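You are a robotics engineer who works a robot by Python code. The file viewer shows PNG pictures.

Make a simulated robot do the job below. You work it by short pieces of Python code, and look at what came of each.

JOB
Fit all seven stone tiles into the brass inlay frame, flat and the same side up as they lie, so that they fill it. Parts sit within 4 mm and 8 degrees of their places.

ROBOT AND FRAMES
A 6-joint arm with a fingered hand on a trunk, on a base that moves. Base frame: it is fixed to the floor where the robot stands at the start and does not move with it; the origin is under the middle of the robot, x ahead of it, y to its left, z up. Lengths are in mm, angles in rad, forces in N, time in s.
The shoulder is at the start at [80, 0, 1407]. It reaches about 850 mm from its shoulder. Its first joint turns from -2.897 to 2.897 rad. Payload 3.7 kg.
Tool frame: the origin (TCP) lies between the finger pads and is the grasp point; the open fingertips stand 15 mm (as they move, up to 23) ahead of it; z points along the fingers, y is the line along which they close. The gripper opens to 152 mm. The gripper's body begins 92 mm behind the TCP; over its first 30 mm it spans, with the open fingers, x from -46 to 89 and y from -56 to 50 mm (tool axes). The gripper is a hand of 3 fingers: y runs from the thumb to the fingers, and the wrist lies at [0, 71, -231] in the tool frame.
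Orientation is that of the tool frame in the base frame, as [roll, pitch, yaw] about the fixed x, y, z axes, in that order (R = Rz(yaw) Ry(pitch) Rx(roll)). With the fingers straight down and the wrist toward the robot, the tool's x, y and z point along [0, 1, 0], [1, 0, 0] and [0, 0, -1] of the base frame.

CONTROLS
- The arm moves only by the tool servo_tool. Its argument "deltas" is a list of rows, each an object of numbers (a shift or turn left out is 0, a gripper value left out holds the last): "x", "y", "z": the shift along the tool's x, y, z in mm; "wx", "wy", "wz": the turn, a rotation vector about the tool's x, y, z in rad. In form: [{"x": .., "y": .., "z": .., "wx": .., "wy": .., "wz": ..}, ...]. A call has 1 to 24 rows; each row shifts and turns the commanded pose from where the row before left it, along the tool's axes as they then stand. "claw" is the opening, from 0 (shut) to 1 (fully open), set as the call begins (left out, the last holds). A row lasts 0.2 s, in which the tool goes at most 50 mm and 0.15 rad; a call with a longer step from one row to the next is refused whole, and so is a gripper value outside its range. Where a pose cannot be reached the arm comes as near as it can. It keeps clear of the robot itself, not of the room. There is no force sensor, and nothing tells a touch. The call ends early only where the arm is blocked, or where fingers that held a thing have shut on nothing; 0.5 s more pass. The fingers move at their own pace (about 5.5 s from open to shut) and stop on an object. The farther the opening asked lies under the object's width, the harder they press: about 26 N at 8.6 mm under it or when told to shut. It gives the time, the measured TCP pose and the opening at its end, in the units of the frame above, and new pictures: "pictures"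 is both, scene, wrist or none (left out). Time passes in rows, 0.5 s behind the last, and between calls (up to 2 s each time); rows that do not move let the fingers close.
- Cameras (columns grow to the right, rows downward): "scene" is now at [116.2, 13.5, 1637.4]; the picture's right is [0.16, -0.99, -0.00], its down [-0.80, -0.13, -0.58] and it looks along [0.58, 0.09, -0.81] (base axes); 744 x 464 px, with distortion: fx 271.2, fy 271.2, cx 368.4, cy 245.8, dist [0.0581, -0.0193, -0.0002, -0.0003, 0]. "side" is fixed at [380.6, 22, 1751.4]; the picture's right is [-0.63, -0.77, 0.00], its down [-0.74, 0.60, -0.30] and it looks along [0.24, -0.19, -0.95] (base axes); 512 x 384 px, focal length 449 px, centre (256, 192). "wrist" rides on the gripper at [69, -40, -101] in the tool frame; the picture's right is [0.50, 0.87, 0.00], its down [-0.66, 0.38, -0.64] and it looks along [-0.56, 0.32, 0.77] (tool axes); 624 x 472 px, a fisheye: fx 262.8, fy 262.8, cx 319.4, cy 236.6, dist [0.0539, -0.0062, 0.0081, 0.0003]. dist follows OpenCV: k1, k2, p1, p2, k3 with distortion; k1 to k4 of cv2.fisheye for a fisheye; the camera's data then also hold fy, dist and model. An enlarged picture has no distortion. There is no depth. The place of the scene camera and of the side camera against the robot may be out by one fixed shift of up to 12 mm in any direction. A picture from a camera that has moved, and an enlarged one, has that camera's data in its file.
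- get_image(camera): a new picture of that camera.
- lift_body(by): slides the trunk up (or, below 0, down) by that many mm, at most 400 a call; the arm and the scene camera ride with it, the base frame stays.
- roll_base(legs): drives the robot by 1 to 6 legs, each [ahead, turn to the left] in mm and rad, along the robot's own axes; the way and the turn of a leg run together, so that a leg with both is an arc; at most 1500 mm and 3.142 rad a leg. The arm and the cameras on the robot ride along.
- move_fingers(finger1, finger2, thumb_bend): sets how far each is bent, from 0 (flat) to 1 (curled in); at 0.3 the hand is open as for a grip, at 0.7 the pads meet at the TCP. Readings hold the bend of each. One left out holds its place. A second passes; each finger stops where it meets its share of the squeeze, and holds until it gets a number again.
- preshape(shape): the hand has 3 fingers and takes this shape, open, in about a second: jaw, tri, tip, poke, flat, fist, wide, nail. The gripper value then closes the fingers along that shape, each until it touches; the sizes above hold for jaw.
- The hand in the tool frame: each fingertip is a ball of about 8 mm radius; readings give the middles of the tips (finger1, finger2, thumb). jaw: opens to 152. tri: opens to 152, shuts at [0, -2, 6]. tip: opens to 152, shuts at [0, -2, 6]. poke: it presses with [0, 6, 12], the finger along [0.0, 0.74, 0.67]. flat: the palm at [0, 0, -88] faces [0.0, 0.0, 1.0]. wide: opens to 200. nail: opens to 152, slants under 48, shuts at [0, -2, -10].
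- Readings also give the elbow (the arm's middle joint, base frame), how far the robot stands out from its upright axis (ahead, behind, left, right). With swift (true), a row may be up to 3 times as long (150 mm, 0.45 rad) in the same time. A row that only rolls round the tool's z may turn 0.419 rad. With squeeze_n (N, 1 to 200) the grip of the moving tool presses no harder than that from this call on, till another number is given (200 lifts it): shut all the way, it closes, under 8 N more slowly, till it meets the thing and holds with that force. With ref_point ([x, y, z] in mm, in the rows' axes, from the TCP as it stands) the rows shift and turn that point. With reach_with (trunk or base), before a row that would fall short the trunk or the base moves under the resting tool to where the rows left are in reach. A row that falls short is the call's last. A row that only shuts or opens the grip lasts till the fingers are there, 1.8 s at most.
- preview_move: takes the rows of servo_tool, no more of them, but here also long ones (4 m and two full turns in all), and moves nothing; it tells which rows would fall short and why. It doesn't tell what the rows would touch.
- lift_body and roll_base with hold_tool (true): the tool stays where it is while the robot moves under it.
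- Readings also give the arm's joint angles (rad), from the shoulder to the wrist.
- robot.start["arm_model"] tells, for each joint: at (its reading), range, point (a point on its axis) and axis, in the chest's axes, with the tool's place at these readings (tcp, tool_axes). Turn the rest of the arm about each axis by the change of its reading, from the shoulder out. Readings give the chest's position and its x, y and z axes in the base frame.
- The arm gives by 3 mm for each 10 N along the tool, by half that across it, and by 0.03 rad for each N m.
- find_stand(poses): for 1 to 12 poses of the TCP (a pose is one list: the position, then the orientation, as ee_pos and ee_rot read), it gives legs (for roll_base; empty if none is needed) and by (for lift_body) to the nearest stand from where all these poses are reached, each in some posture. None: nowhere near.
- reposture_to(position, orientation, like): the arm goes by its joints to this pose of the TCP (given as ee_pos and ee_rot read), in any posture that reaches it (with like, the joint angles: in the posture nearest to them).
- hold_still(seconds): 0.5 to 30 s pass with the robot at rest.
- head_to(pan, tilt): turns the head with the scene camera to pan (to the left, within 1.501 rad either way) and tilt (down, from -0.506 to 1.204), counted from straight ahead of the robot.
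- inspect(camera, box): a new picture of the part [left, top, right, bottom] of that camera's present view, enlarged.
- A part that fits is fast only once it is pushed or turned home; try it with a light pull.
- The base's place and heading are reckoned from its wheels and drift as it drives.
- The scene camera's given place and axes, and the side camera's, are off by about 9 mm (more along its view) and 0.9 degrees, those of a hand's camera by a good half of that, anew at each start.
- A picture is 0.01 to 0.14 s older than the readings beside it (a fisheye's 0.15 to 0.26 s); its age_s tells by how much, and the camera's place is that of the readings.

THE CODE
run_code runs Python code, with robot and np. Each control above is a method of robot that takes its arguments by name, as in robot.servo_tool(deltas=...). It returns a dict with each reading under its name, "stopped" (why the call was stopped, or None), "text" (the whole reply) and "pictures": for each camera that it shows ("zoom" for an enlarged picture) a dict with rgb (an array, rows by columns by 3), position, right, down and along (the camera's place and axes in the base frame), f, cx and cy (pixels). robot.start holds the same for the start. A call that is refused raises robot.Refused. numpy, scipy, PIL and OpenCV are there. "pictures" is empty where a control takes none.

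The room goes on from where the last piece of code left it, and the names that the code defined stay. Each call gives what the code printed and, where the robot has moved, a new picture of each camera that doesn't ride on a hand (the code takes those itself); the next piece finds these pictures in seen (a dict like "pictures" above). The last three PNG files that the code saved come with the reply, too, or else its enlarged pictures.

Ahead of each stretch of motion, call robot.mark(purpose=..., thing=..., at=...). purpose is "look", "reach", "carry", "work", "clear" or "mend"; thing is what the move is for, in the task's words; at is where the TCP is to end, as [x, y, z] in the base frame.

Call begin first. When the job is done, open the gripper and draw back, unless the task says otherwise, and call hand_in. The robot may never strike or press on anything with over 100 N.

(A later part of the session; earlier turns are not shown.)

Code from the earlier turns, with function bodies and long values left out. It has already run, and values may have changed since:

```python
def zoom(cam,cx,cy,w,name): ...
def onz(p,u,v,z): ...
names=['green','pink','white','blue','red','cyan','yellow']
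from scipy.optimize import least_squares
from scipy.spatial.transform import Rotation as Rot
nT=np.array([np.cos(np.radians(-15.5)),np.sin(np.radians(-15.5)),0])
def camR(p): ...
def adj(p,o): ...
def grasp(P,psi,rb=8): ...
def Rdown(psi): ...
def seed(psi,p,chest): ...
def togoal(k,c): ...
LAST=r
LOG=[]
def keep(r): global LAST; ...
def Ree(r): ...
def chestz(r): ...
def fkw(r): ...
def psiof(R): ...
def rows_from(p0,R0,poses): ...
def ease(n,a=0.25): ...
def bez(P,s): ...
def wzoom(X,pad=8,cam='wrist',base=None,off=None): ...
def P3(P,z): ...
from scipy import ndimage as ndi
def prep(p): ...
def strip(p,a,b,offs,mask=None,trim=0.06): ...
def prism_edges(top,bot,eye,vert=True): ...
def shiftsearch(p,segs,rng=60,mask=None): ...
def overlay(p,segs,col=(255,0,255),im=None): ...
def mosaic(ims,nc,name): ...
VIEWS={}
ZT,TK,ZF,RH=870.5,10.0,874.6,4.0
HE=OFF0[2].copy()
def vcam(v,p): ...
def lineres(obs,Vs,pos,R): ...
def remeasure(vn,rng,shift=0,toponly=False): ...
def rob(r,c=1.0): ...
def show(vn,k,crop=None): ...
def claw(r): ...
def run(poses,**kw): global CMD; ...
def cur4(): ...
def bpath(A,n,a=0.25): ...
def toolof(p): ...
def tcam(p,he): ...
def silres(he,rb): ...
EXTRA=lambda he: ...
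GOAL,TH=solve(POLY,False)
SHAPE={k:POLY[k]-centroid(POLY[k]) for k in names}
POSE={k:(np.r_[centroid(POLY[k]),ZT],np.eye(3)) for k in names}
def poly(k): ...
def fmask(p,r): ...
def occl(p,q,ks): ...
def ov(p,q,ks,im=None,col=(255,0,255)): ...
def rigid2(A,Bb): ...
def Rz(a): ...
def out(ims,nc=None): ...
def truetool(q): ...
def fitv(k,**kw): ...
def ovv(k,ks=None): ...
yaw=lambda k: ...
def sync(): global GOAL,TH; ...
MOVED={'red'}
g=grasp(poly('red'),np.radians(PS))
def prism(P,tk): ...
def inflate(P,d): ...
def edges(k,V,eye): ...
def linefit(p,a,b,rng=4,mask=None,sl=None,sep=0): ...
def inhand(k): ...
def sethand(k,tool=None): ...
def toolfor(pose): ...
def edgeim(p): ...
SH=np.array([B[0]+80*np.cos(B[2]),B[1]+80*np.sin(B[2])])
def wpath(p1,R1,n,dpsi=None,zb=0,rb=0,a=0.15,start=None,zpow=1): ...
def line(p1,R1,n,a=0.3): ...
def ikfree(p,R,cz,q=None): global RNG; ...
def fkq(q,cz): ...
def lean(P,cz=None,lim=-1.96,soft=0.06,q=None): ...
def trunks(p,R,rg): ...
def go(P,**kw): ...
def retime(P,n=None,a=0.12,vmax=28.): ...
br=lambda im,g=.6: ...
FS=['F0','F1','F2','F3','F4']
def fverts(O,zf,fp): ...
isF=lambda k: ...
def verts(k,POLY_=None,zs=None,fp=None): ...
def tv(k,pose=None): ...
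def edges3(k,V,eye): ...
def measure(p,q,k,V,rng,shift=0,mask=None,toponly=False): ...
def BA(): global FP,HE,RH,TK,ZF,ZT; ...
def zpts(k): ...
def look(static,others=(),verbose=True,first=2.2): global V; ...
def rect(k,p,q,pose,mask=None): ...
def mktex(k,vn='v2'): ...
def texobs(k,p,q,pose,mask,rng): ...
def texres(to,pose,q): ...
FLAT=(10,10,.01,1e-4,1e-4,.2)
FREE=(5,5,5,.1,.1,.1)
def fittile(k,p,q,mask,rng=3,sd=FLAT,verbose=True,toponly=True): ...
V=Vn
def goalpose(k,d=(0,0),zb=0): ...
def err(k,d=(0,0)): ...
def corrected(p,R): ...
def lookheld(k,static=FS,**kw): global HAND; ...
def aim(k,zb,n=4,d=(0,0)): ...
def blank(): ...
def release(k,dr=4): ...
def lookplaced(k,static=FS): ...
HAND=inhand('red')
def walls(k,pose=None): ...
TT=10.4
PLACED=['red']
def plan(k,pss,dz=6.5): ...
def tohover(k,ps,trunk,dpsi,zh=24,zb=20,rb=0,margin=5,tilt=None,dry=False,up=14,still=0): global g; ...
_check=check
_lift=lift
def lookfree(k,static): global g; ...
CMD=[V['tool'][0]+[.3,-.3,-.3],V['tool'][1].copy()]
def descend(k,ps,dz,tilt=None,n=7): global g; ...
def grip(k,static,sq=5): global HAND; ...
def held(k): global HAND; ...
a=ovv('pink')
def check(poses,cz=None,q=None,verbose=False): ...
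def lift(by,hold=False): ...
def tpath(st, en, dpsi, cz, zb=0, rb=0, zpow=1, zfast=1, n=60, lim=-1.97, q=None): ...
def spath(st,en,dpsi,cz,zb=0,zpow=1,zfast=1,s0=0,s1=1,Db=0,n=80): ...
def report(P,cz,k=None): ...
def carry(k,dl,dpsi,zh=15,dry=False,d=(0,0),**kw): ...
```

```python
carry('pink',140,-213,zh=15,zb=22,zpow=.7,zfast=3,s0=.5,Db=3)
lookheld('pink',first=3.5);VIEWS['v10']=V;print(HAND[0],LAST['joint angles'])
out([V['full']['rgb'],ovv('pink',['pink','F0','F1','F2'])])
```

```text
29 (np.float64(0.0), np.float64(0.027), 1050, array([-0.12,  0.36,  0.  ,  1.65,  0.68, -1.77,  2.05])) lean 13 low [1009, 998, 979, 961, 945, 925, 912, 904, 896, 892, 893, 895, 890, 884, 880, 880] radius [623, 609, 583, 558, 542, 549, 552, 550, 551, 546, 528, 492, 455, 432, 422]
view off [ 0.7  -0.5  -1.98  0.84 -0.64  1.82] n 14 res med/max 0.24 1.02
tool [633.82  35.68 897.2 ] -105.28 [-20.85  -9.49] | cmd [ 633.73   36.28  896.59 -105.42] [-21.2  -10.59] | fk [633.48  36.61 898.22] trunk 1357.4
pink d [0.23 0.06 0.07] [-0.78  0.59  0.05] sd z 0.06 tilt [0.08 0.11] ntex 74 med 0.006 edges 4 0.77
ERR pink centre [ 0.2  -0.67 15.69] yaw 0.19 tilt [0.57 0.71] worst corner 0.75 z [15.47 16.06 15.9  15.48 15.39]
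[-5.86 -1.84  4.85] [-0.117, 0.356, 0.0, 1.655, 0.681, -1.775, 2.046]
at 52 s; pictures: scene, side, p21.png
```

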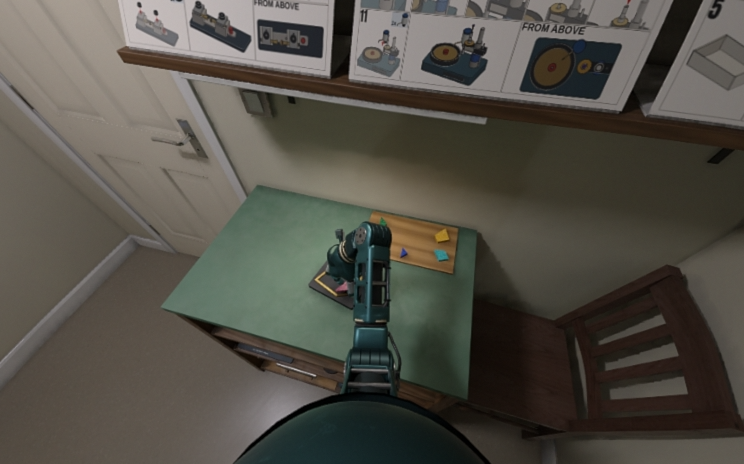

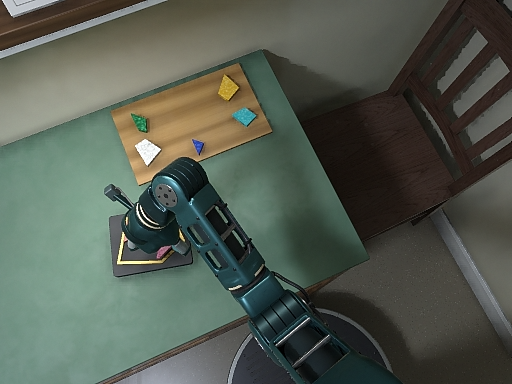

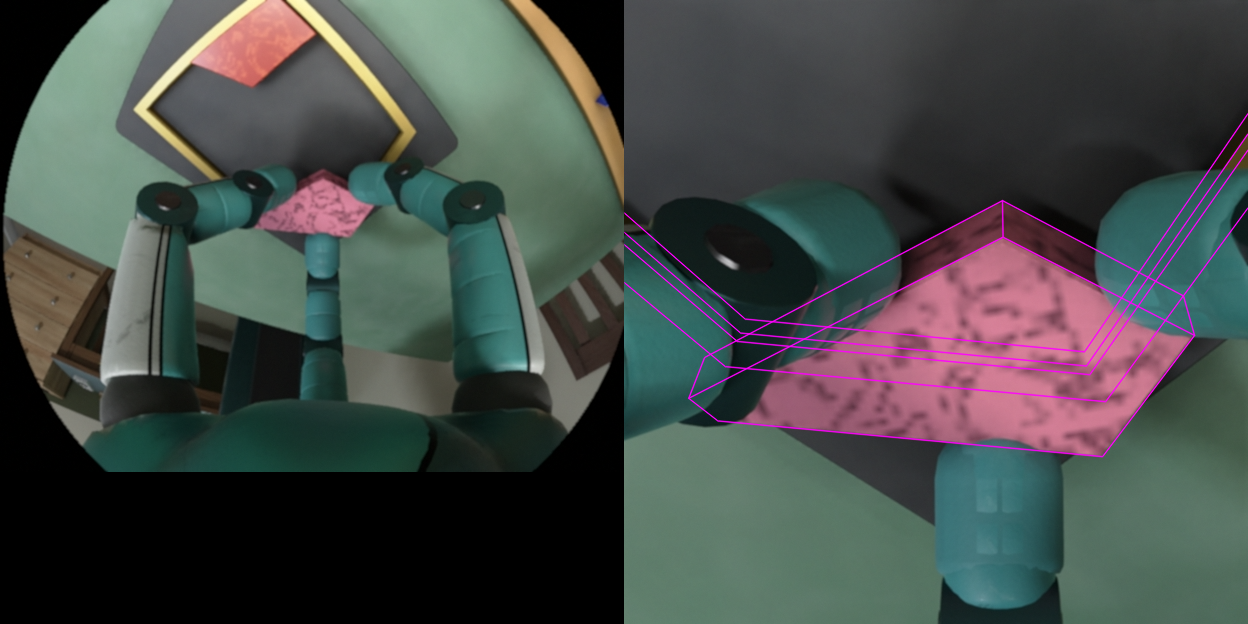

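```python
def rebuild():
    BA();sync()
    for k in names:mktex(k)
    V['tool']=truetool(vcam(V,V['full']))
def refitplaced(ks,heldk=None,sd=FLAT):
    for k in ks:
        p=V['pics'][k]=wzoom(tv(k),12,base=V['full'],off=HE);q=vcam(V,p);p['mask']=fmask(p,LAST)|occl(p,q,[heldk] if heldk else [])
        if sd is FLAT:POSE[k]=(np.r_[POSE[k][0][:2],ZF-RH+TT],Rz(yaw(k)))
        fitv(k,sd=sd,rng=2);err(k)
rebuild();lookheld('pink');refitplaced(['red'],'pink',FREE)
def aim(k,zb,n=4,d=(0,0),still=3,rot=True):
    gp=goalpose(k,d,zb)
    if not rot:
        R=Rz(TH[k]-yaw(k))@POSE[k][1];gp=(gp[0]-[0,0,TT]+R@[0,0,TT],R)
    P=line(*corrected(*toolfor(gp)),n);r=go(P+P[-1:]*still);print(r['joint angles'],r['fingertips'])
aim('pink',6.3,5,d=(.35,.15));lookheld('pink');print(walls('pink'));blank()
```

```text
HE [-1.24  6.52  7.66 -5.66 -4.93  7.18] [0.3  0.41 0.64 0.89 1.35 1.48] ZT,TK,ZF,FP [868.42  10.38 870.91   5.98   0.85   1.09   4.97] [0.74 0.05 0.75 0.03 0.03 0.05 0.05] 12
v8 [-0.29  1.09  1.53 -1.08  0.97  0.25] 46 med 0.12 n>1.5 0
v9 [-0.57 -0.25 -0.54 -0.52 -0.14 -1.42] 48 med 0.11 n>1.5 0
v10 [ 0.42 -0.21 -1.33  0.85 -0.68  1.56] 28 med 0.2 n>1.5 0
view off [ 0.41 -0.13 -1.31  1.32 -0.59  1.69] n 14 res med/max 0.17 1.07
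tool [633.09  35.79 896.9 ] -105.28 [-20.4   -9.32] | cmd [ 633.73   36.28  896.59 -105.42] [-21.2  -10.59] | fk [633.48  36.61 898.22] trunk 1357.4
pink d [-0.11  0.04 -0.09] [-0.    0.01 -0.  ] sd z 0.06 tilt [0.08 0.11] ntex 74 med 0.005 edges 4 0.72
ERR pink centre [ 0.17 -0.66 15.69] yaw 0.19 tilt [0.55 0.71] worst corner 0.73 z [15.47 16.07 15.91 15.5  15.39]
red d [-0.84  0.62 -0.16] [-0.01 -0.31  0.02] sd z 0.09 tilt [0.24 0.28] ntex 73 med 0.006 edges 3 0.48
ERR red centre [0.04 0.43 0.23] yaw -0.26 tilt [-0.31  0.01] worst corner 0.52 z [0.29 0.35 0.17 0.13]
[-0.113, 0.34, 0.0, 1.639, 0.684, -1.742, 2.026] [[19.8, 11.5, 5.8], [-20.4, 12.1, 5.7], [-0.2, -22.6, 6.3]]
view off [ 0.27 -0.9   1.33  0.04  1.08  0.79] n 14 res med/max 0.15 2.03
tool [632.31  36.11 886.69] -105.65 [-13.41  -1.64] | cmd [ 633.76   36.89  887.2  -105.62] [-11.56   1.76] | fk [632.78  36.88 888.39] trunk 1357.4
pink d [ 0.05 -0.03  0.03] [0.1  0.15 0.02] sd z 0.06 tilt [0.08 0.11] ntex 74 med 0.005 edges 4 0.48
ERR pink centre [-0.46 -0.2   5.49] yaw -0.16 tilt [0.3  0.17] worst corner 0.59 z [5.49 5.61 5.51 5.39 5.46]
[0.23, 0.43, 0.16, -28.24, 0.05]
at 54 s; pictures: scene, side, z.png
```

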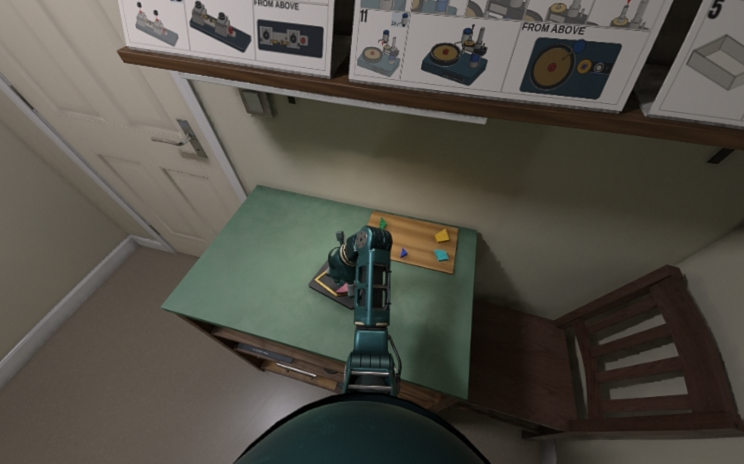

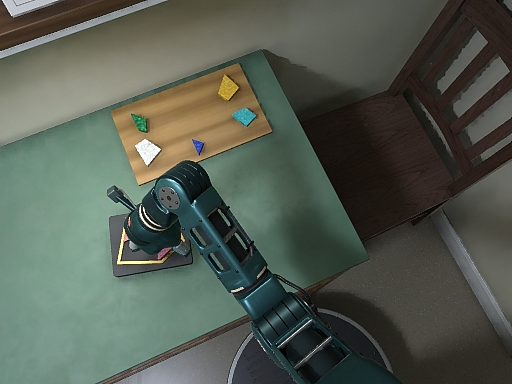

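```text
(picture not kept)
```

```python
def nudge(d,yawd=0,still=2):
    P=line(CMD[0]+d,Rz(np.radians(yawd))@CMD[1],1);r=go(P+P[-1:]*still);print(r['joint angles'],r['fingertips'])
nudge([.55,.25,0]);lookheld('pink');print(walls('pink'));blank()
```

```text
[-0.113, 0.342, 0.0, 1.634, 0.684, -1.738, 2.025] [[19.8, 11.5, 5.8], [-20.4, 12.1, 5.7], [-0.2, -22.6, 6.3]]
view off [ 0.6  -1.06  0.29 -0.43 -0.04  0.17] n 14 res med/max 0.17 1.06
tool [633.49  36.16 886.56] -105.65 [-13.25  -1.89] | cmd [ 634.31   37.14  887.2  -105.62] [-11.56   1.76] | fk [633.89  37.02 887.99] trunk 1357.4
pink d [-0.03  0.03 -0.01] [-0.07 -0.13 -0.01] sd z 0.06 tilt [0.08 0.11] ntex 74 med 0.005 edges 4 0.49
ERR pink centre [ 0.71 -0.13  5.35] yaw -0.17 tilt [0.16 0.25] worst corner 0.82 z [5.26 5.48 5.43 5.29 5.23]
[-0.93, -0.25, -0.16, -28.55, -0.85]
at 55 s; pictures: scene, side, z.png
```

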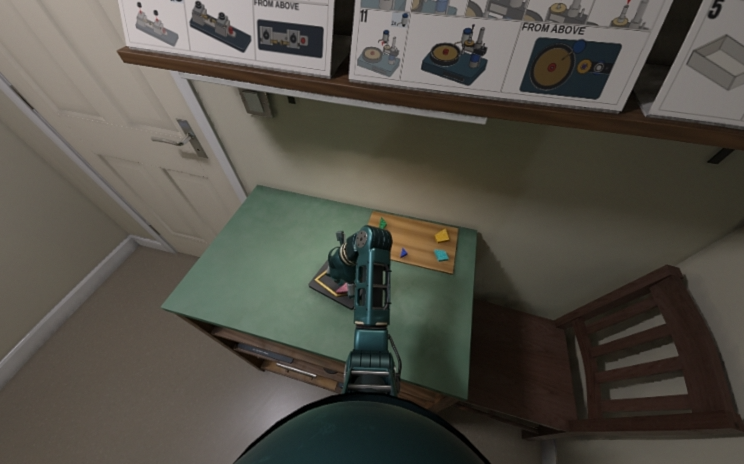

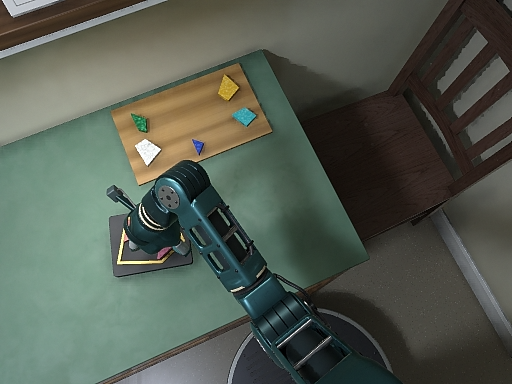

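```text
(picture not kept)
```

```python
release('pink',3.5);lookplaced('pink');print(walls('pink'),LAST['bend']);out([ovv('pink',['pink','F0','F1','F2'])])
```

```text
[[22.9, 12.8, 6.4], [-22.6, 13.1, 6.0], [0.2, -25.5, 6.8]]
view off [ 0.62 -0.96  0.37 -0.17 -0.12 -0.08] n 15 res med/max 0.15 0.72
tool [633.38  36.13 886.64] -105.64 [-13.1   -1.53] | cmd [ 634.31   37.14  887.2  -105.62] [-11.56   1.76] | fk [633.61  36.93 888.2 ] trunk 1357.4
pink d [0.55 0.8  0.38] [ 0.   -0.04 -0.74] sd z 0.06 tilt [0.08 0.1 ] ntex 85 med 0.006 edges 4 0.47
ERR pink centre [0.55 0.8  0.38] yaw -0.74 tilt [-0.04 -0.  ] worst corner 1.41 z [0.37 0.37 0.39 0.39 0.37]
[-0.39, -0.5, -0.86, -29.23, -0.35] [0.61, 0.61, 0.6]
at 56 s; pictures: scene, side, p22.png
```

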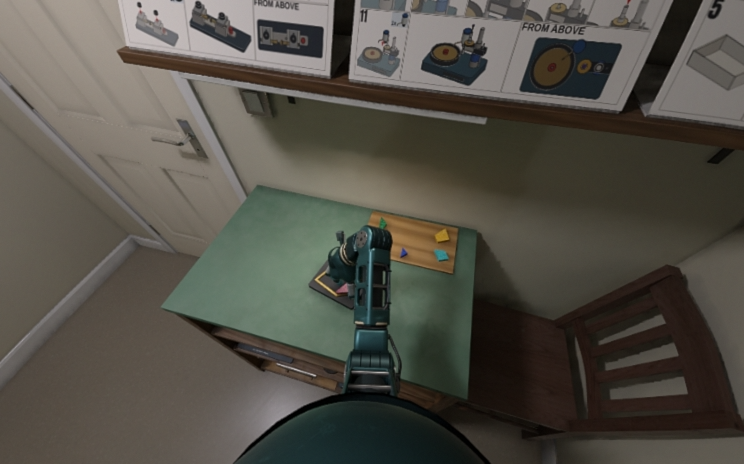

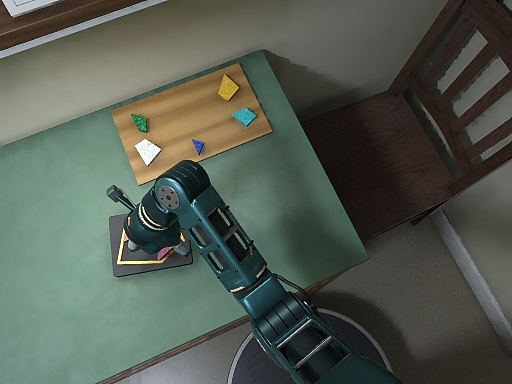

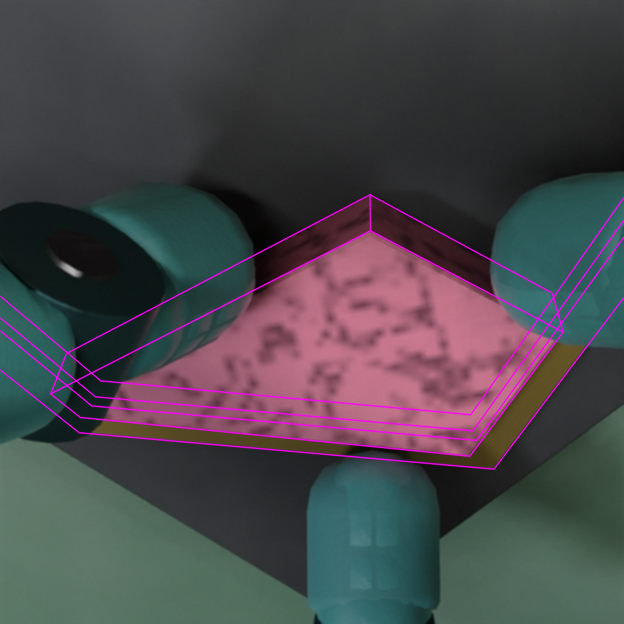

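```python
TT=10.6
robot.mark(purpose='work',thing='pink stone tile',at=CMD[0].round(1).tolist())
r=keep(robot.move_fingers(thumb_bend=0.645));print(r['fingertips'],r['bend'])
lookplaced('pink');print(walls('pink'));blank()
```

```text
[[22.9, 12.8, 6.4], [-22.6, 13.1, 6.0], [-0.5, -19.2, 5.5]] [0.6, 0.61, 0.64]
view off [-0.82 -0.19  1.62 -1.51 -0.21  2.07] n 15 res med/max 0.17 0.6
tool [633.71  36.78 886.84] -105.64 [-12.77  -0.44] | cmd [ 634.31   37.14  887.2  -105.62] [-11.56   1.76] | fk [634.99  37.   889.09] trunk 1357.4
pink d [-0.34 -0.42  0.21] [0.05 0.06 0.04] sd z 0.08 tilt [0.09 0.11] ntex 70 med 0.006 edges 4 0.33
ERR pink centre [-0.35 -0.42  0.21] yaw 0.04 tilt [ 0.06 -0.05] worst corner 0.57 z [0.25 0.2  0.18 0.19 0.25]
[0.26, 0.34, 0.29, -28.11, -0.11]
at 58 s; pictures: scene, side, z.png
```

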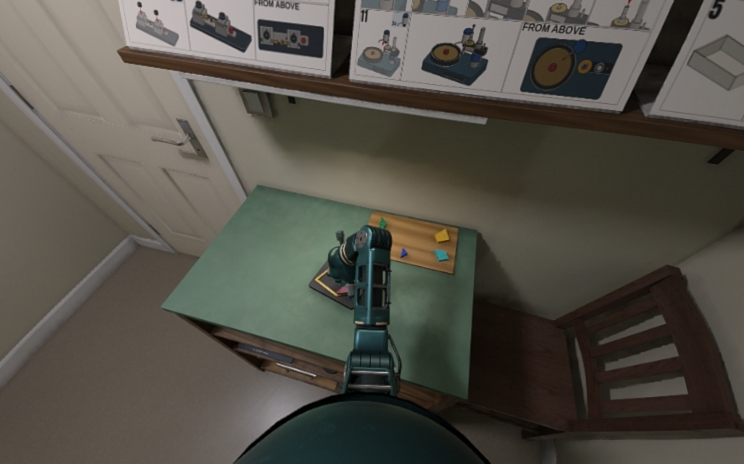

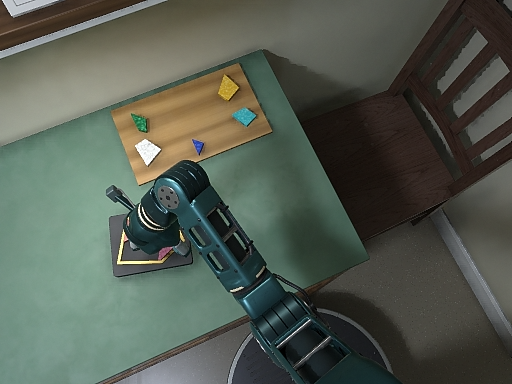

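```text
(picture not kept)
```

```python
def placed(k):
    POSE[k]=(np.r_[POSE[k][0][:2],ZF-RH+TT],Rz(yaw(k)))
    if k not in PLACED:PLACED.append(k)
placed('pink')
def tohover(k,ps,dl,dpsi,zh=24,margin=5,tilt=None,dry=False,up=16,**kw):
    global g
    g=grasp(poly(k),np.radians(ps),7);R=Rdown(np.radians(ps));cz=chestz(LAST)
    if tilt is not None:R=Rot.from_rotvec(tilt).as_matrix()@R
    c0=list(CMD);U=[(CMD[0]+[0,0,up*f],CMD[1]) for f in(.35,1)] if up else [];CMD[0]=CMD[0]+[0,0,up]
    try:P=U+retime(lean(spath(CMD,(np.r_[g['c'],ZT+6+zh-dl],R),dpsi,cz,**kw),lim=-1.98,soft=.04))
    finally:CMD[:]=c0
    report(P,cz)
    if dry:return
    robot.mark(purpose='reach',thing=k+' stone tile',at=np.r_[g['c'],ZT+6].round(1).tolist())
    go(P,claw=claw(g['r']+margin))
    if dl:lift(dl)
tohover('cyan',142,0,248,zb=22,zpow=.5,s1=.45,Db=24,dry=True)
```

```text
36 (np.float64(0.0), np.float64(0.027), 1048, array([ 0.24,  0.74,  0.  ,  0.97, -0.21, -1.04, -2.81])) lean 20 low [876, 888, 895, 900, 900, 897, 893, 891, 891, 894, 898, 904, 904, 902, 899, 896, 891, 884, 882] radius [422, 425, 438, 463, 511, 541, 558, 565, 564, 557, 543, 522, 533, 552, 570, 584, 590, 588]
at 58 s; pictures: none, as the robot has not moved
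```

```python
tohover('cyan',141,0,247,zb=22,zpow=.5,s1=.45,Db=30)
lookfree('cyan',['green','white','yellow','blue']);VIEWS['v11']=V;out([V['full']['rgb'],ovv('cyan')])
```

```text
code55:37: RuntimeWarning: invalid value encountered in arccos
  c=check(P,cz=cz);print(len(P),c,'lean',max(round(np.degrees(np.arccos(-R[2,2]))) for p,R in P),'low',low[::2]+low[-1:],'radius',[round(np.linalg.norm(p[:2]-SH)) for p,R in P[::2]]);return c
Traceback (most recent call last):
  File "code62", line 2, in <module>
    tohover('cyan',141,0,247,zb=22,zpow=.5,s1=.45,Db=30)
    ~~~~~~~^^^^^^^^^^^^^^^^^^^^^^^^^^^^^^^^^^^^^^^^^^^^^
  File "code61", line 13, in tohover
    report(P,cz)
    ~~~~~~^^^^^^
  File "code55", line 37, in report
    c=check(P,cz=cz);print(len(P),c,'lean',max(round(np.degrees(np.arccos(-R[2,2]))) for p,R in P),'low',low[::2]+low[-1:],'radius',[round(np.linalg.norm(p[:2]-SH)) for p,R in P[::2]]);return c
                                           ~~~^^^^^^^^^^^^^^^^^^^^^^^^^^^^^^^^^^^^^^^^^^^^^^^^^^^^
  File "code55", line 37, in <genexpr>
    c=check(P,cz=cz);print(len(P),c,'lean',max(round(np.degrees(np.arccos(-R[2,2]))) for p,R in P),'low',low[::2]+low[-1:],'radius',[round(np.linalg.norm(p[:2]-SH)) for p,R in P[::2]]);return c
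                                               ~~~~~^^^^^^^^^^^^^^^^^^^^^^^^^^^^^^^^
ValueError: cannot convert float NaN to integer
at 58 s; pictures: none, as the robot has not moved
```

```python
def report(P,cz,k=None):
    low=[round(min(tv(k,(p+R@HAND[0],R@HAND[1]))[:,2].min() if k else 1e4,(np.array(LAST['fingertips'])@R.T+p)[:,2].min()-10)) for p,R in P]
    c=check(P,cz=cz);print(len(P),c,'lean',max(round(np.degrees(np.arccos(min(1,-R[2,2])))) for p,R in P),'low',low[::2]+low[-1:],'radius',[round(np.linalg.norm(p[:2]-SH)) for p,R in P[::2]]);return c
tohover('cyan',141,0,247,zb=22,zpow=.5,s1=.45,Db=30)
lookfree('cyan',['green','white','yellow','blue']);VIEWS['v11']=V;out([V['full']['rgb'],ovv('cyan')])
```

```text
35 (np.float64(0.0), np.float64(0.027), 1048, array([ 0.24,  0.74,  0.  ,  0.97, -0.23, -1.04, -2.79])) lean 18 low [876, 889, 896, 900, 899, 896, 893, 891, 892, 896, 901, 905, 903, 901, 898, 894, 888, 882, 882] radius [422, 425, 442, 474, 518, 545, 558, 561, 557, 548, 533, 525, 543, 562, 578, 588, 590, 587]
view off [ 0.5   0.21  0.9  -0.9  -0.42  0.06] n 19 res med/max 0.11 0.46
tool [ 754.09 -255.73  898.01] 141.06 [0.26 2.15] | cmd [ 754.3  -255.35  898.42  141.  ] [ 0. -0.] | fk [ 754.11 -255.6   899.09] trunk 1357.4
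cyan d [ 0.2 -0.1 -0. ] [-0.    0.    0.06] sd z 0.01 tilt [0.01 0.01] ntex 81 med 0.023 edges 3 1.13
grasp [ 754.51 -255.44] 26.2 [-11.  20. -12.] tip gaps [13.1, 11.6, 12.1] tip z over top [23.26 24.06 23.46] [0.236, 0.738, 0.0, 0.97, -0.225, -1.045, -2.793]
at 66 s; pictures: scene, side, p23.png
```

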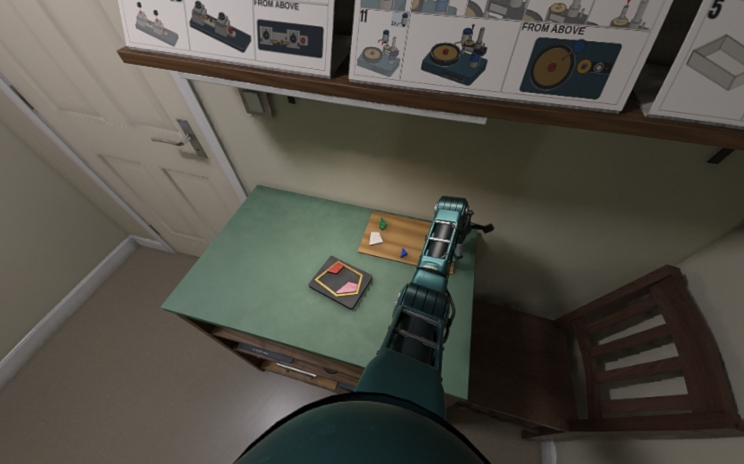

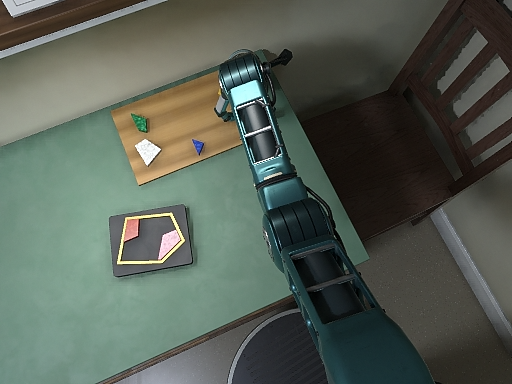

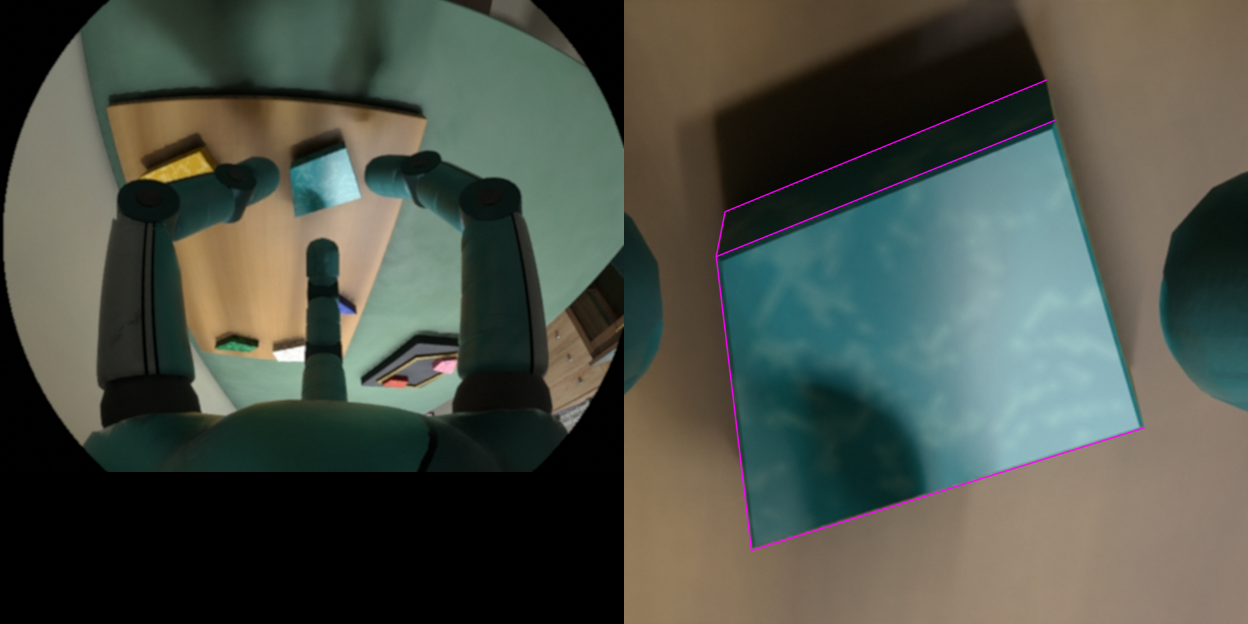

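```python
def sidecheck(ks,sd=FLAT):
    p=zoom('side',151,240,84,'tmp');q=adj(p,VIEWS['side']['off'])
    for k in ks:
        keepp=POSE[k];fittile(k,p,q,None,rng=2,sd=sd,verbose=False);err(k);POSE[k]=keepp
    return p,q
p,q=sidecheck(PLACED);ims=[ov(p,q,PLACED)]
descend('cyan',141,8.5,n=6);lookfree('cyan',['green','white','yellow','blue']);out(ims+[ovv('cyan')])
```

```text
ERR red centre [-0.17  0.51  0.03] yaw -0.21 tilt [-0.31  0.01] worst corner 0.61 z [ 0.09  0.15 -0.03 -0.07]
ERR pink centre [-0.42 -0.28 -0.  ] yaw 0.13 tilt [0. 0.] worst corner 0.58 z [-0. -0. -0. -0. -0.]
view off [-0.47  0.52 -2.03 -0.76  2.56  0.43] n 14 res med/max 0.21 0.45
tool [ 754.51 -255.52  878.88] 141.17 [-1.12  3.86] | cmd [ 754.72 -255.05  877.32  140.94] [-0.26 -2.15] | fk [ 755.62 -254.46  878.81] trunk 1357.4
cyan d [-0.07 -0.   -0.  ] [-0.    0.   -0.04] sd z 0.01 tilt [0.01 0.01] ntex 81 med 0.016 edges 3 0.84
grasp [ 754.42 -255.47] 26.2 [-11.  20. -12.] tip gaps [12.6, 11.7, 12.3] tip z over top [4.15 4.98 4.26] [0.234, 0.744, 0.0, 0.881, -0.237, -0.963, -2.766]
at 67 s; pictures: scene, side, p24.png
```

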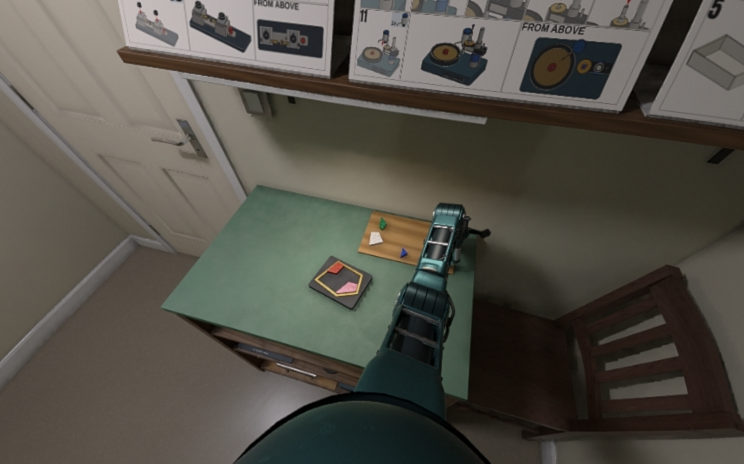

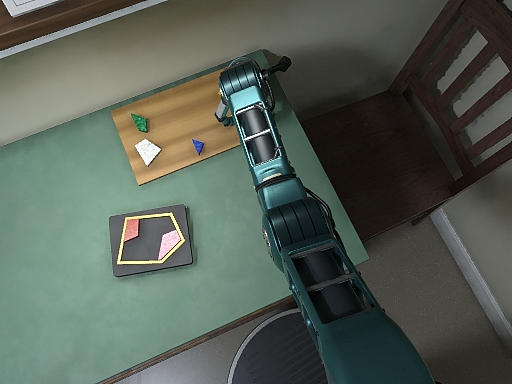

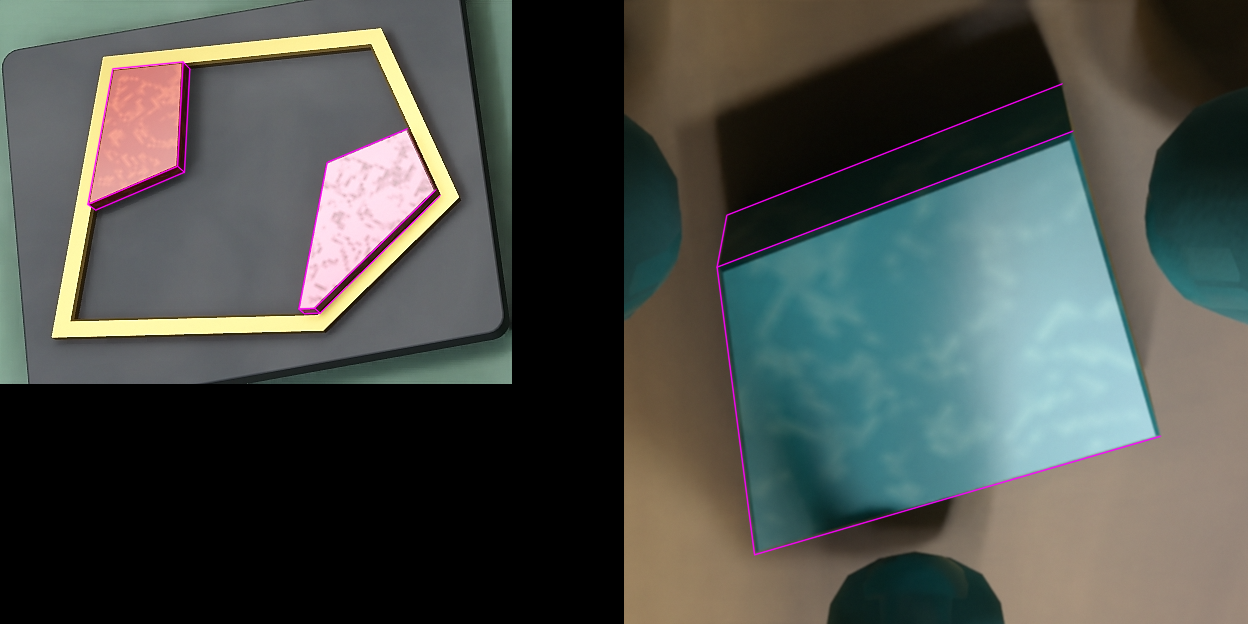

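```python
def grip(k,static,sq=5,dz=0):
    global HAND
    r=run([(CMD[0]+[0,0,dz],CMD[1])]*3,claw=0.0,squeeze_n=sq);print(r['fingertips'],r['finger_gap'],r['t']);MOVED.add(k)
    look(static,[k]);fitv(k,sd=FREE,rng=4);HAND=inhand(k);print('in hand',HAND[0],np.degrees(HAND[1][:2,2]))
    pg,Rg=toolfor(goalpose(k));robot.mark(purpose='carry',thing=k+' stone tile',at=pg.round(1).tolist())
grip('cyan',['green','white','yellow','blue'],dz=-.8);out([ovv('cyan')])
```

```text
[[21.1, 12.4, 6.2], [-21.1, 11.6, 6.9], [0.7, -25.4, 6.2]] 34.9 68.4
view off [ 0.03 -1.03  0.42  0.89  0.41  0.56] n 13 res med/max 0.1 0.51
tool [ 754.5  -255.38  875.77] 141.09 [1.13 1.7 ] | cmd [ 754.72 -255.05  876.52  140.94] [-0.26 -2.15] | fk [ 755.66 -254.36  878.54] trunk 1357.4
cyan d [0.94 0.21 0.09] [-0.49  0.73 -0.26] sd z 0.1 tilt [0.13 0.11] ntex 73 med 0.026 edges 3 1.13
in hand [-2.16  1.11  7.27] [-0.96 -0.25]
at 68 s; pictures: scene, side, p25.png
```

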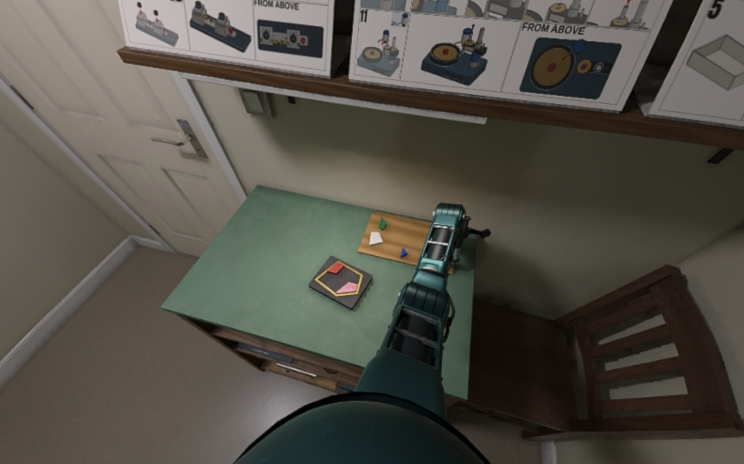

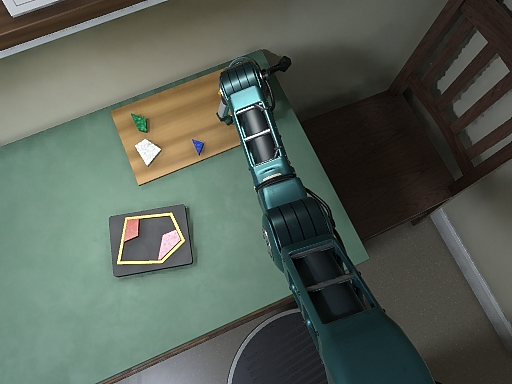

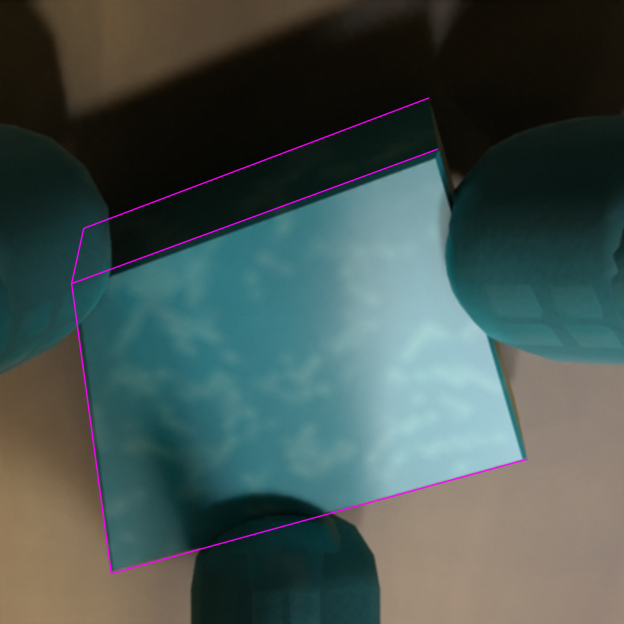

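```python
h0=HAND[0].copy();go(line(CMD[0]+[0,0,14],CMD[1],3));held('cyan')
assert np.linalg.norm(HAND[0]-h0)<.8 and abs(HAND[1][:2,2]).max()<.06
carry('cyan',0,-25,zh=18,zb=18,zpow=.6,zfast=2)
lookheld('cyan',first=3);VIEWS['v12']=V;print(HAND[0],LAST['joint angles'])
out([V['full']['rgb'],ovv('cyan',['cyan','pink','F2','F3'])])
```

```text
cyan d [-0.14  0.06 -0.61] [-0.39 -0.12  0.  ] sd z 0.11 tilt [0.13 0.12] ntex 72 med 0.029 edges 3 0.75
in hand [-2.12  1.26  7.87] [-1.18  0.09] [[21.1, 12.4, 6.2], [-21.1, 11.6, 6.9], [0.7, -25.4, 6.2]]
15 (np.float64(0.0), np.float64(0.233), 1060, array([-0.39,  0.42,  0.  ,  1.57, -0.69, -1.75, -1.98])) lean 1 low [874, 884, 893, 898, 900, 897, 890, 885, 885] radius [587, 581, 563, 540, 513, 483, 457, 448]
STOPPED stopped in row 7: the held thing left the tool; the commanded pose is now the measured one
t: 71.0
ee_pos: [751.6, -141.1, 915.7]
ee_rot: [-3.141, 0.006, -2.42]
finger_gap: 17.0
shape: jaw
bend: [0.65, 0.66, 0.65]
fingertips: [[13.9, 7.8, 6.2], [-14.1, 7.5, 6.2], [0.7, -18.9, 5.8]]
joint angles: [-0.003, 0.637, 0.0, 1.229, -0.447, -1.321, -2.436]
elbow: [444.0, -51.3, 1101.9]
joints allow a turn about the tool's z of: [1.222, -0.524]
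trunk travel left (down, up): [-716.0, 124.0]
robot x, y, heading: [136.5, -9.5, -0.139]
stands out: [681.0, 268.0, 304.0, 304.0]
chest position: [137.2, -10.5, 1355.6]
chest axes: [[0.9903, -0.1387, 0.0001], [0.1387, 0.9903, -0.0006], [-0.0001, 0.0006, 1.0]]
head pan, tilt: [0.159, 0.948]
stopped in row 7: the held thing left the tool; the commanded pose is now the measured one
Traceback (most recent call last):
  File "code66", line 4, in <module>
    carry('cyan',0,-25,zh=18,zb=18,zpow=.6,zfast=2)
    ~~~~~^^^^^^^^^^^^^^^^^^^^^^^^^^^^^^^^^^^^^^^^^^
  File "code55", line 46, in carry
    go(P)
    ~~^^^
  File "code36", line 13, in go
    r=run(Pp,**kw)
  File "code21", line 9, in run
    if r['stopped']: print(r['text']);raise RuntimeError('stopped')
                                      ^^^^^^^^^^^^^^^^^^^^^^^^^^^^^
RuntimeError: stopped
at 71 s; pictures: scene, side, 319_zoom.png
```

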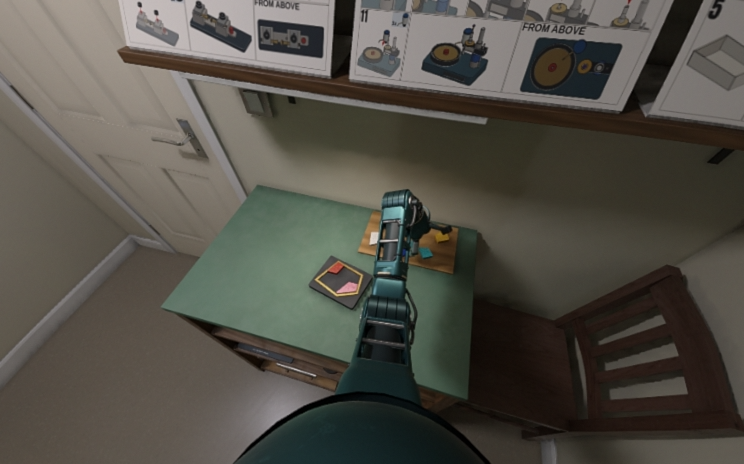

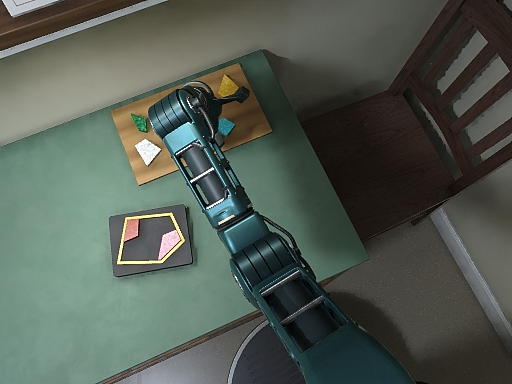

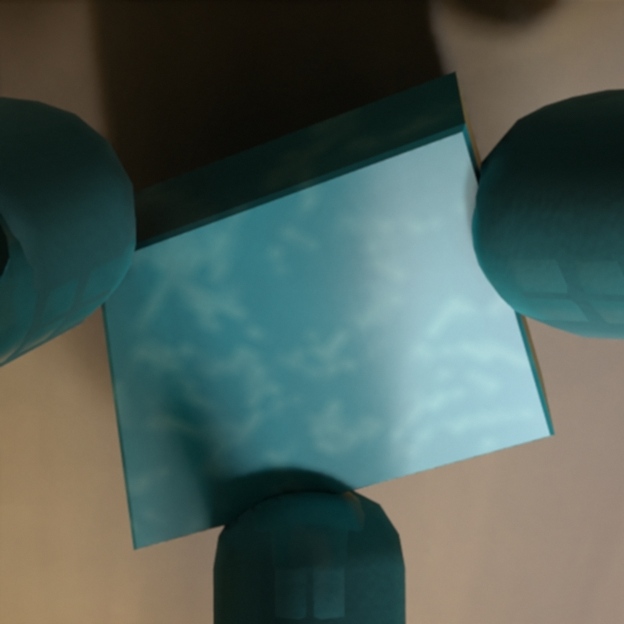

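```python
CMD=[np.array(LAST['ee_pos']),Ree(LAST)]
c=onz(adj(seen['side'],VIEWS['side']['off']),226,127,ZT);print(c)
POSE['cyan']=(c,np.eye(3))
look(['green','white','yellow','blue']+FS,['cyan']);CMD=[V['tool'][0]+[.3,0,0],V['tool'][1].copy()]
p=zoom('side',224,127,84,'cy');out([V['full']['rgb'],ovv('cyan'),ov(p,adj(p,VIEWS['side']['off']),['cyan'])])
```

```text
[ 758.52 -204.94  868.42]
view off [ 0.56 -1.56  0.05  0.27  1.47 -0.73] n 28 res med/max 0.14 0.44
tool [ 750.4  -140.7   914.08] 131.49 [4.55 5.46] | cmd [ 751.6  -141.1   915.7   131.34] [4.9  3.52] | fk [ 751.4  -140.08  915.29] trunk 1356.4
at 71 s; pictures: p26.png
```

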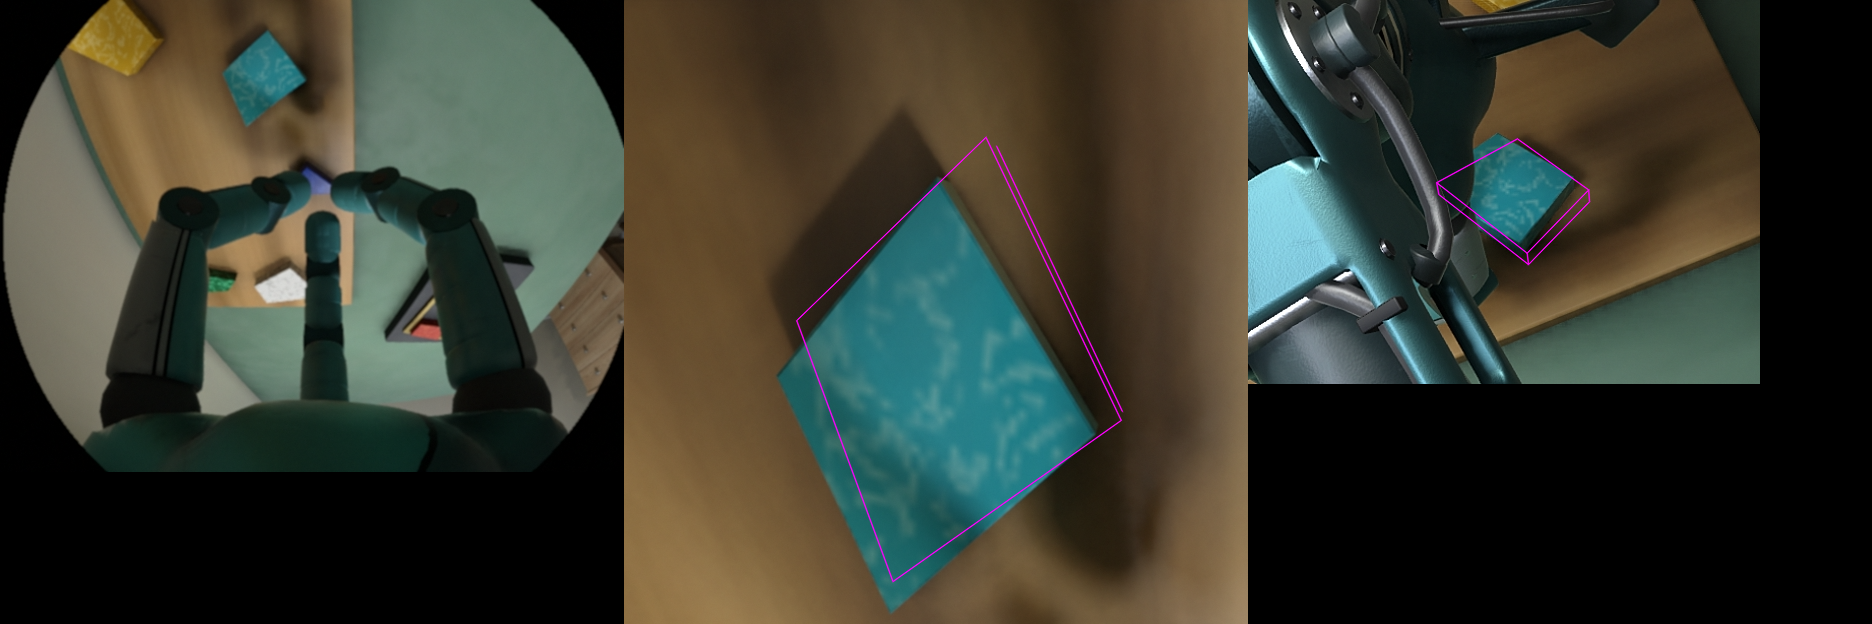

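```python
p=V['pics']['cyan'];q=vcam(V,p)
t,th=rigid2(SHAPE['cyan'],np.array([onz(q,u-624,v,ZT)[:2] for u,v in [(891,613),(1096,434),(938,177),(777,376)]]));POSE['cyan']=(np.r_[t,ZT],Rz(th));fitv('cyan');print(POSE['cyan'][0],np.degrees(yaw('cyan')))
VIEWS['v12']=V
PS=141+np.degrees(yaw('cyan'));g=grasp(poly('cyan'),np.radians(PS),7);plan('cyan',[PS])
robot.mark(purpose='mend',thing='cyan stone tile',at=np.r_[g['c'],ZT+5.5].round(1).tolist())
go(line(np.r_[g['c']+[.2,.3],897],Rdown(np.radians(PS)),7),claw=claw(g['r']+5))
lookfree('cyan',['green','white','yellow','blue']);out([ovv('cyan')])
```

```text
cyan d [ 0.24  0.07 -0.  ] [-0.   -0.    0.02] sd z 0.01 tilt [0.01 0.01] ntex 90 med 0.009 edges 4 1.49
[ 763.58 -202.43  868.42] 5.635841567595338
cyan 146.63584156759535 r 26.2 [-11.  20. -12.] [1, 0, 2] [10.5 15.1 -3. ] com 6.4 clear [77, 29, 32] wristR 509.9 trunk<= 1424.0 place [662.63  22.14 887.91] 116 nb [-6.3, 27.3, 36.8]
view off [-0.12  1.95  0.32 -3.1  -5.96  8.51] n 18 res med/max 0.31 4.97
tool [ 763.6  -203.12  899.77] 146.04 [-3.58  2.56] | cmd [ 764.37 -204.34  897.    146.64] [-0. -0.] | fk [ 764.17 -202.99  898.2 ] trunk 1356.4
cyan d [ 0.41 -1.75  0.01] [ 0.   -0.    0.16] sd z 0.01 tilt [0.01 0.01] ntex 81 med 0.068 edges 3 1.07
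grasp [ 764.62 -206.25] 26.2 [-10.  21. -13.] tip gaps [12.1, 14.5, 9.8] tip z over top [25.91 24.82 25.21] [0.145, 0.7, 0.0, 1.045, -0.218, -1.082, -2.808]
at 73 s; pictures: scene, side, p27.png
```

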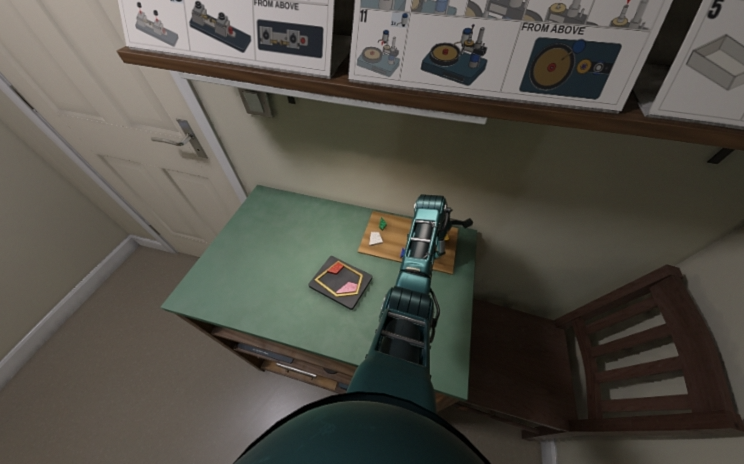

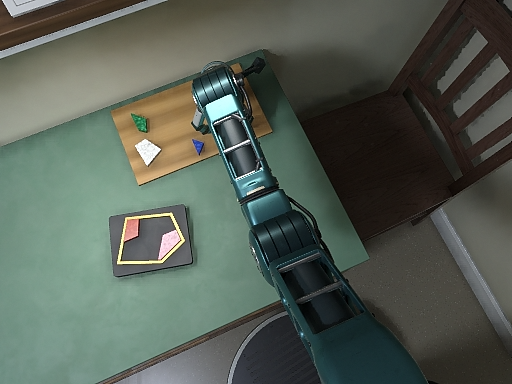

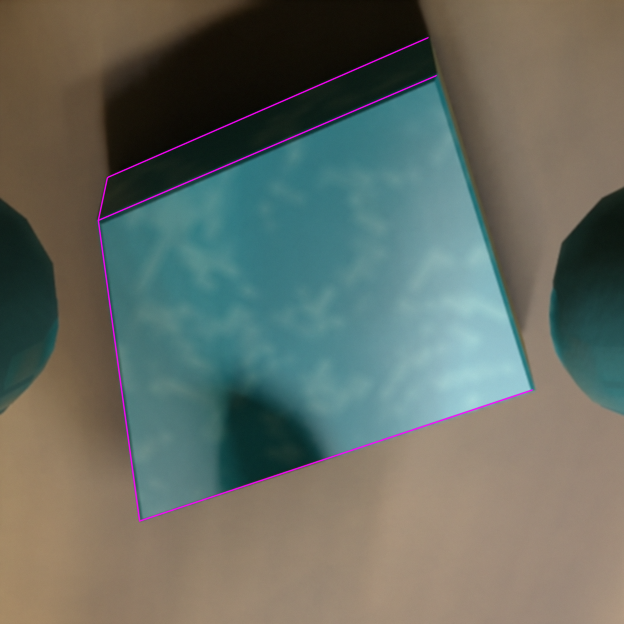

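```python
def look(static,others=(),verbose=True,first=3):
    global V
    w=robot.get_image(camera='wrist')['pictures']['wrist']
    V=v=dict(r=LOG[-1],full=w,kind='w',off=np.zeros(6),sd=(1.,.0025),pics={},cmd=[CMD[0].copy(),CMD[1].copy()])
    for k in list(static)+list(others):
        p=v['pics'][k]=wzoom(zpts(k),12,base=w,off=HE);p['mask']=fmask(p,LAST)
    tos={}
    def f(x,split=False):
        q=adj(w,x+HE);a=lineres(v['obs'],{k:tv(k) for k in static},q['position'],camR(q)) if v['obs'] else np.zeros(0)
        b=np.concatenate([texres(t,POSE[k],q) for k,t in tos.items()]+[np.zeros(0)])
        return (a,b) if split else np.r_[a/.4,b/.2]
    for rng in ((first,.9,.5) if static else ()):
        v['obs']=[]
        for k in static:
            p=v['pics'][k];q=vcam(v,p);m=p['mask']|occl(p,q,[o for o in names if POSE[o][0][0]<735] if isF(k) else [o for o in others if POSE[o][0][2]>POSE[k][0][2]+1])
            if not isF(k):tos[k]=texobs(k,p,q,POSE[k],m,rng*1.5)
            if isF(k) or (rng<1 and k not in PLACED): v['obs']+=measure(p,q,k,tv(k),rng,0,m)
        s=least_squares(lambda x:np.r_[rob(f(x),max(1.5,rng*3)),x[:3]/v['sd'][0],x[3:]/v['sd'][1]],v['off'],x_scale='jac');v['off']=s.x
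    v['tool']=p,R=truetool(vcam(v,w))
    if verbose:
        if static: r,b=f(v['off'],True);print('view off',v['off']*[1,1,1,1e3,1e3,1e3],'n',len(v['obs']),'res med/max',np.median(abs(r)).round(2),abs(r).max().round(2),'tex',len(b)//2,np.median(abs(b)).round(3) if len(b) else 0)
        print('tool',p,np.degrees(psiof(R)).round(2),R[:2,2]*1e3,'| cmd',cur4(),CMD[1][:2,2]*1e3,'trunk',chestz(LAST))
    if static:v['obs']=[o for o in v['obs'] if o['k'] not in MOVED]
    return v
lookfree('cyan',['green','white','yellow','blue']);blank()
```

```text
view off [  1.64   3.18   3.13  -1.49 -15.11   9.94] n 21 res med/max 0.16 1.41 tex 250 0.011
tool [ 763.08 -200.5   898.28] 145.64 [2.37 0.52] | cmd [ 764.37 -204.34  897.    146.64] [-0. -0.] trunk 1356.4
cyan d [-0.42  1.81  0.  ] [ 0.   -0.   -0.22] sd z 0.01 tilt [0.01 0.01] ntex 81 med 0.019 edges 3 0.6
grasp [ 764.2  -204.41] 26.2 [-10.  21. -14.] tip gaps [12.0, 15.3, 9.3] tip z over top [24.29 23.28 23.92] [0.145, 0.7, 0.0, 1.045, -0.218, -1.082, -2.808]
at 73 s; pictures: z.png
```

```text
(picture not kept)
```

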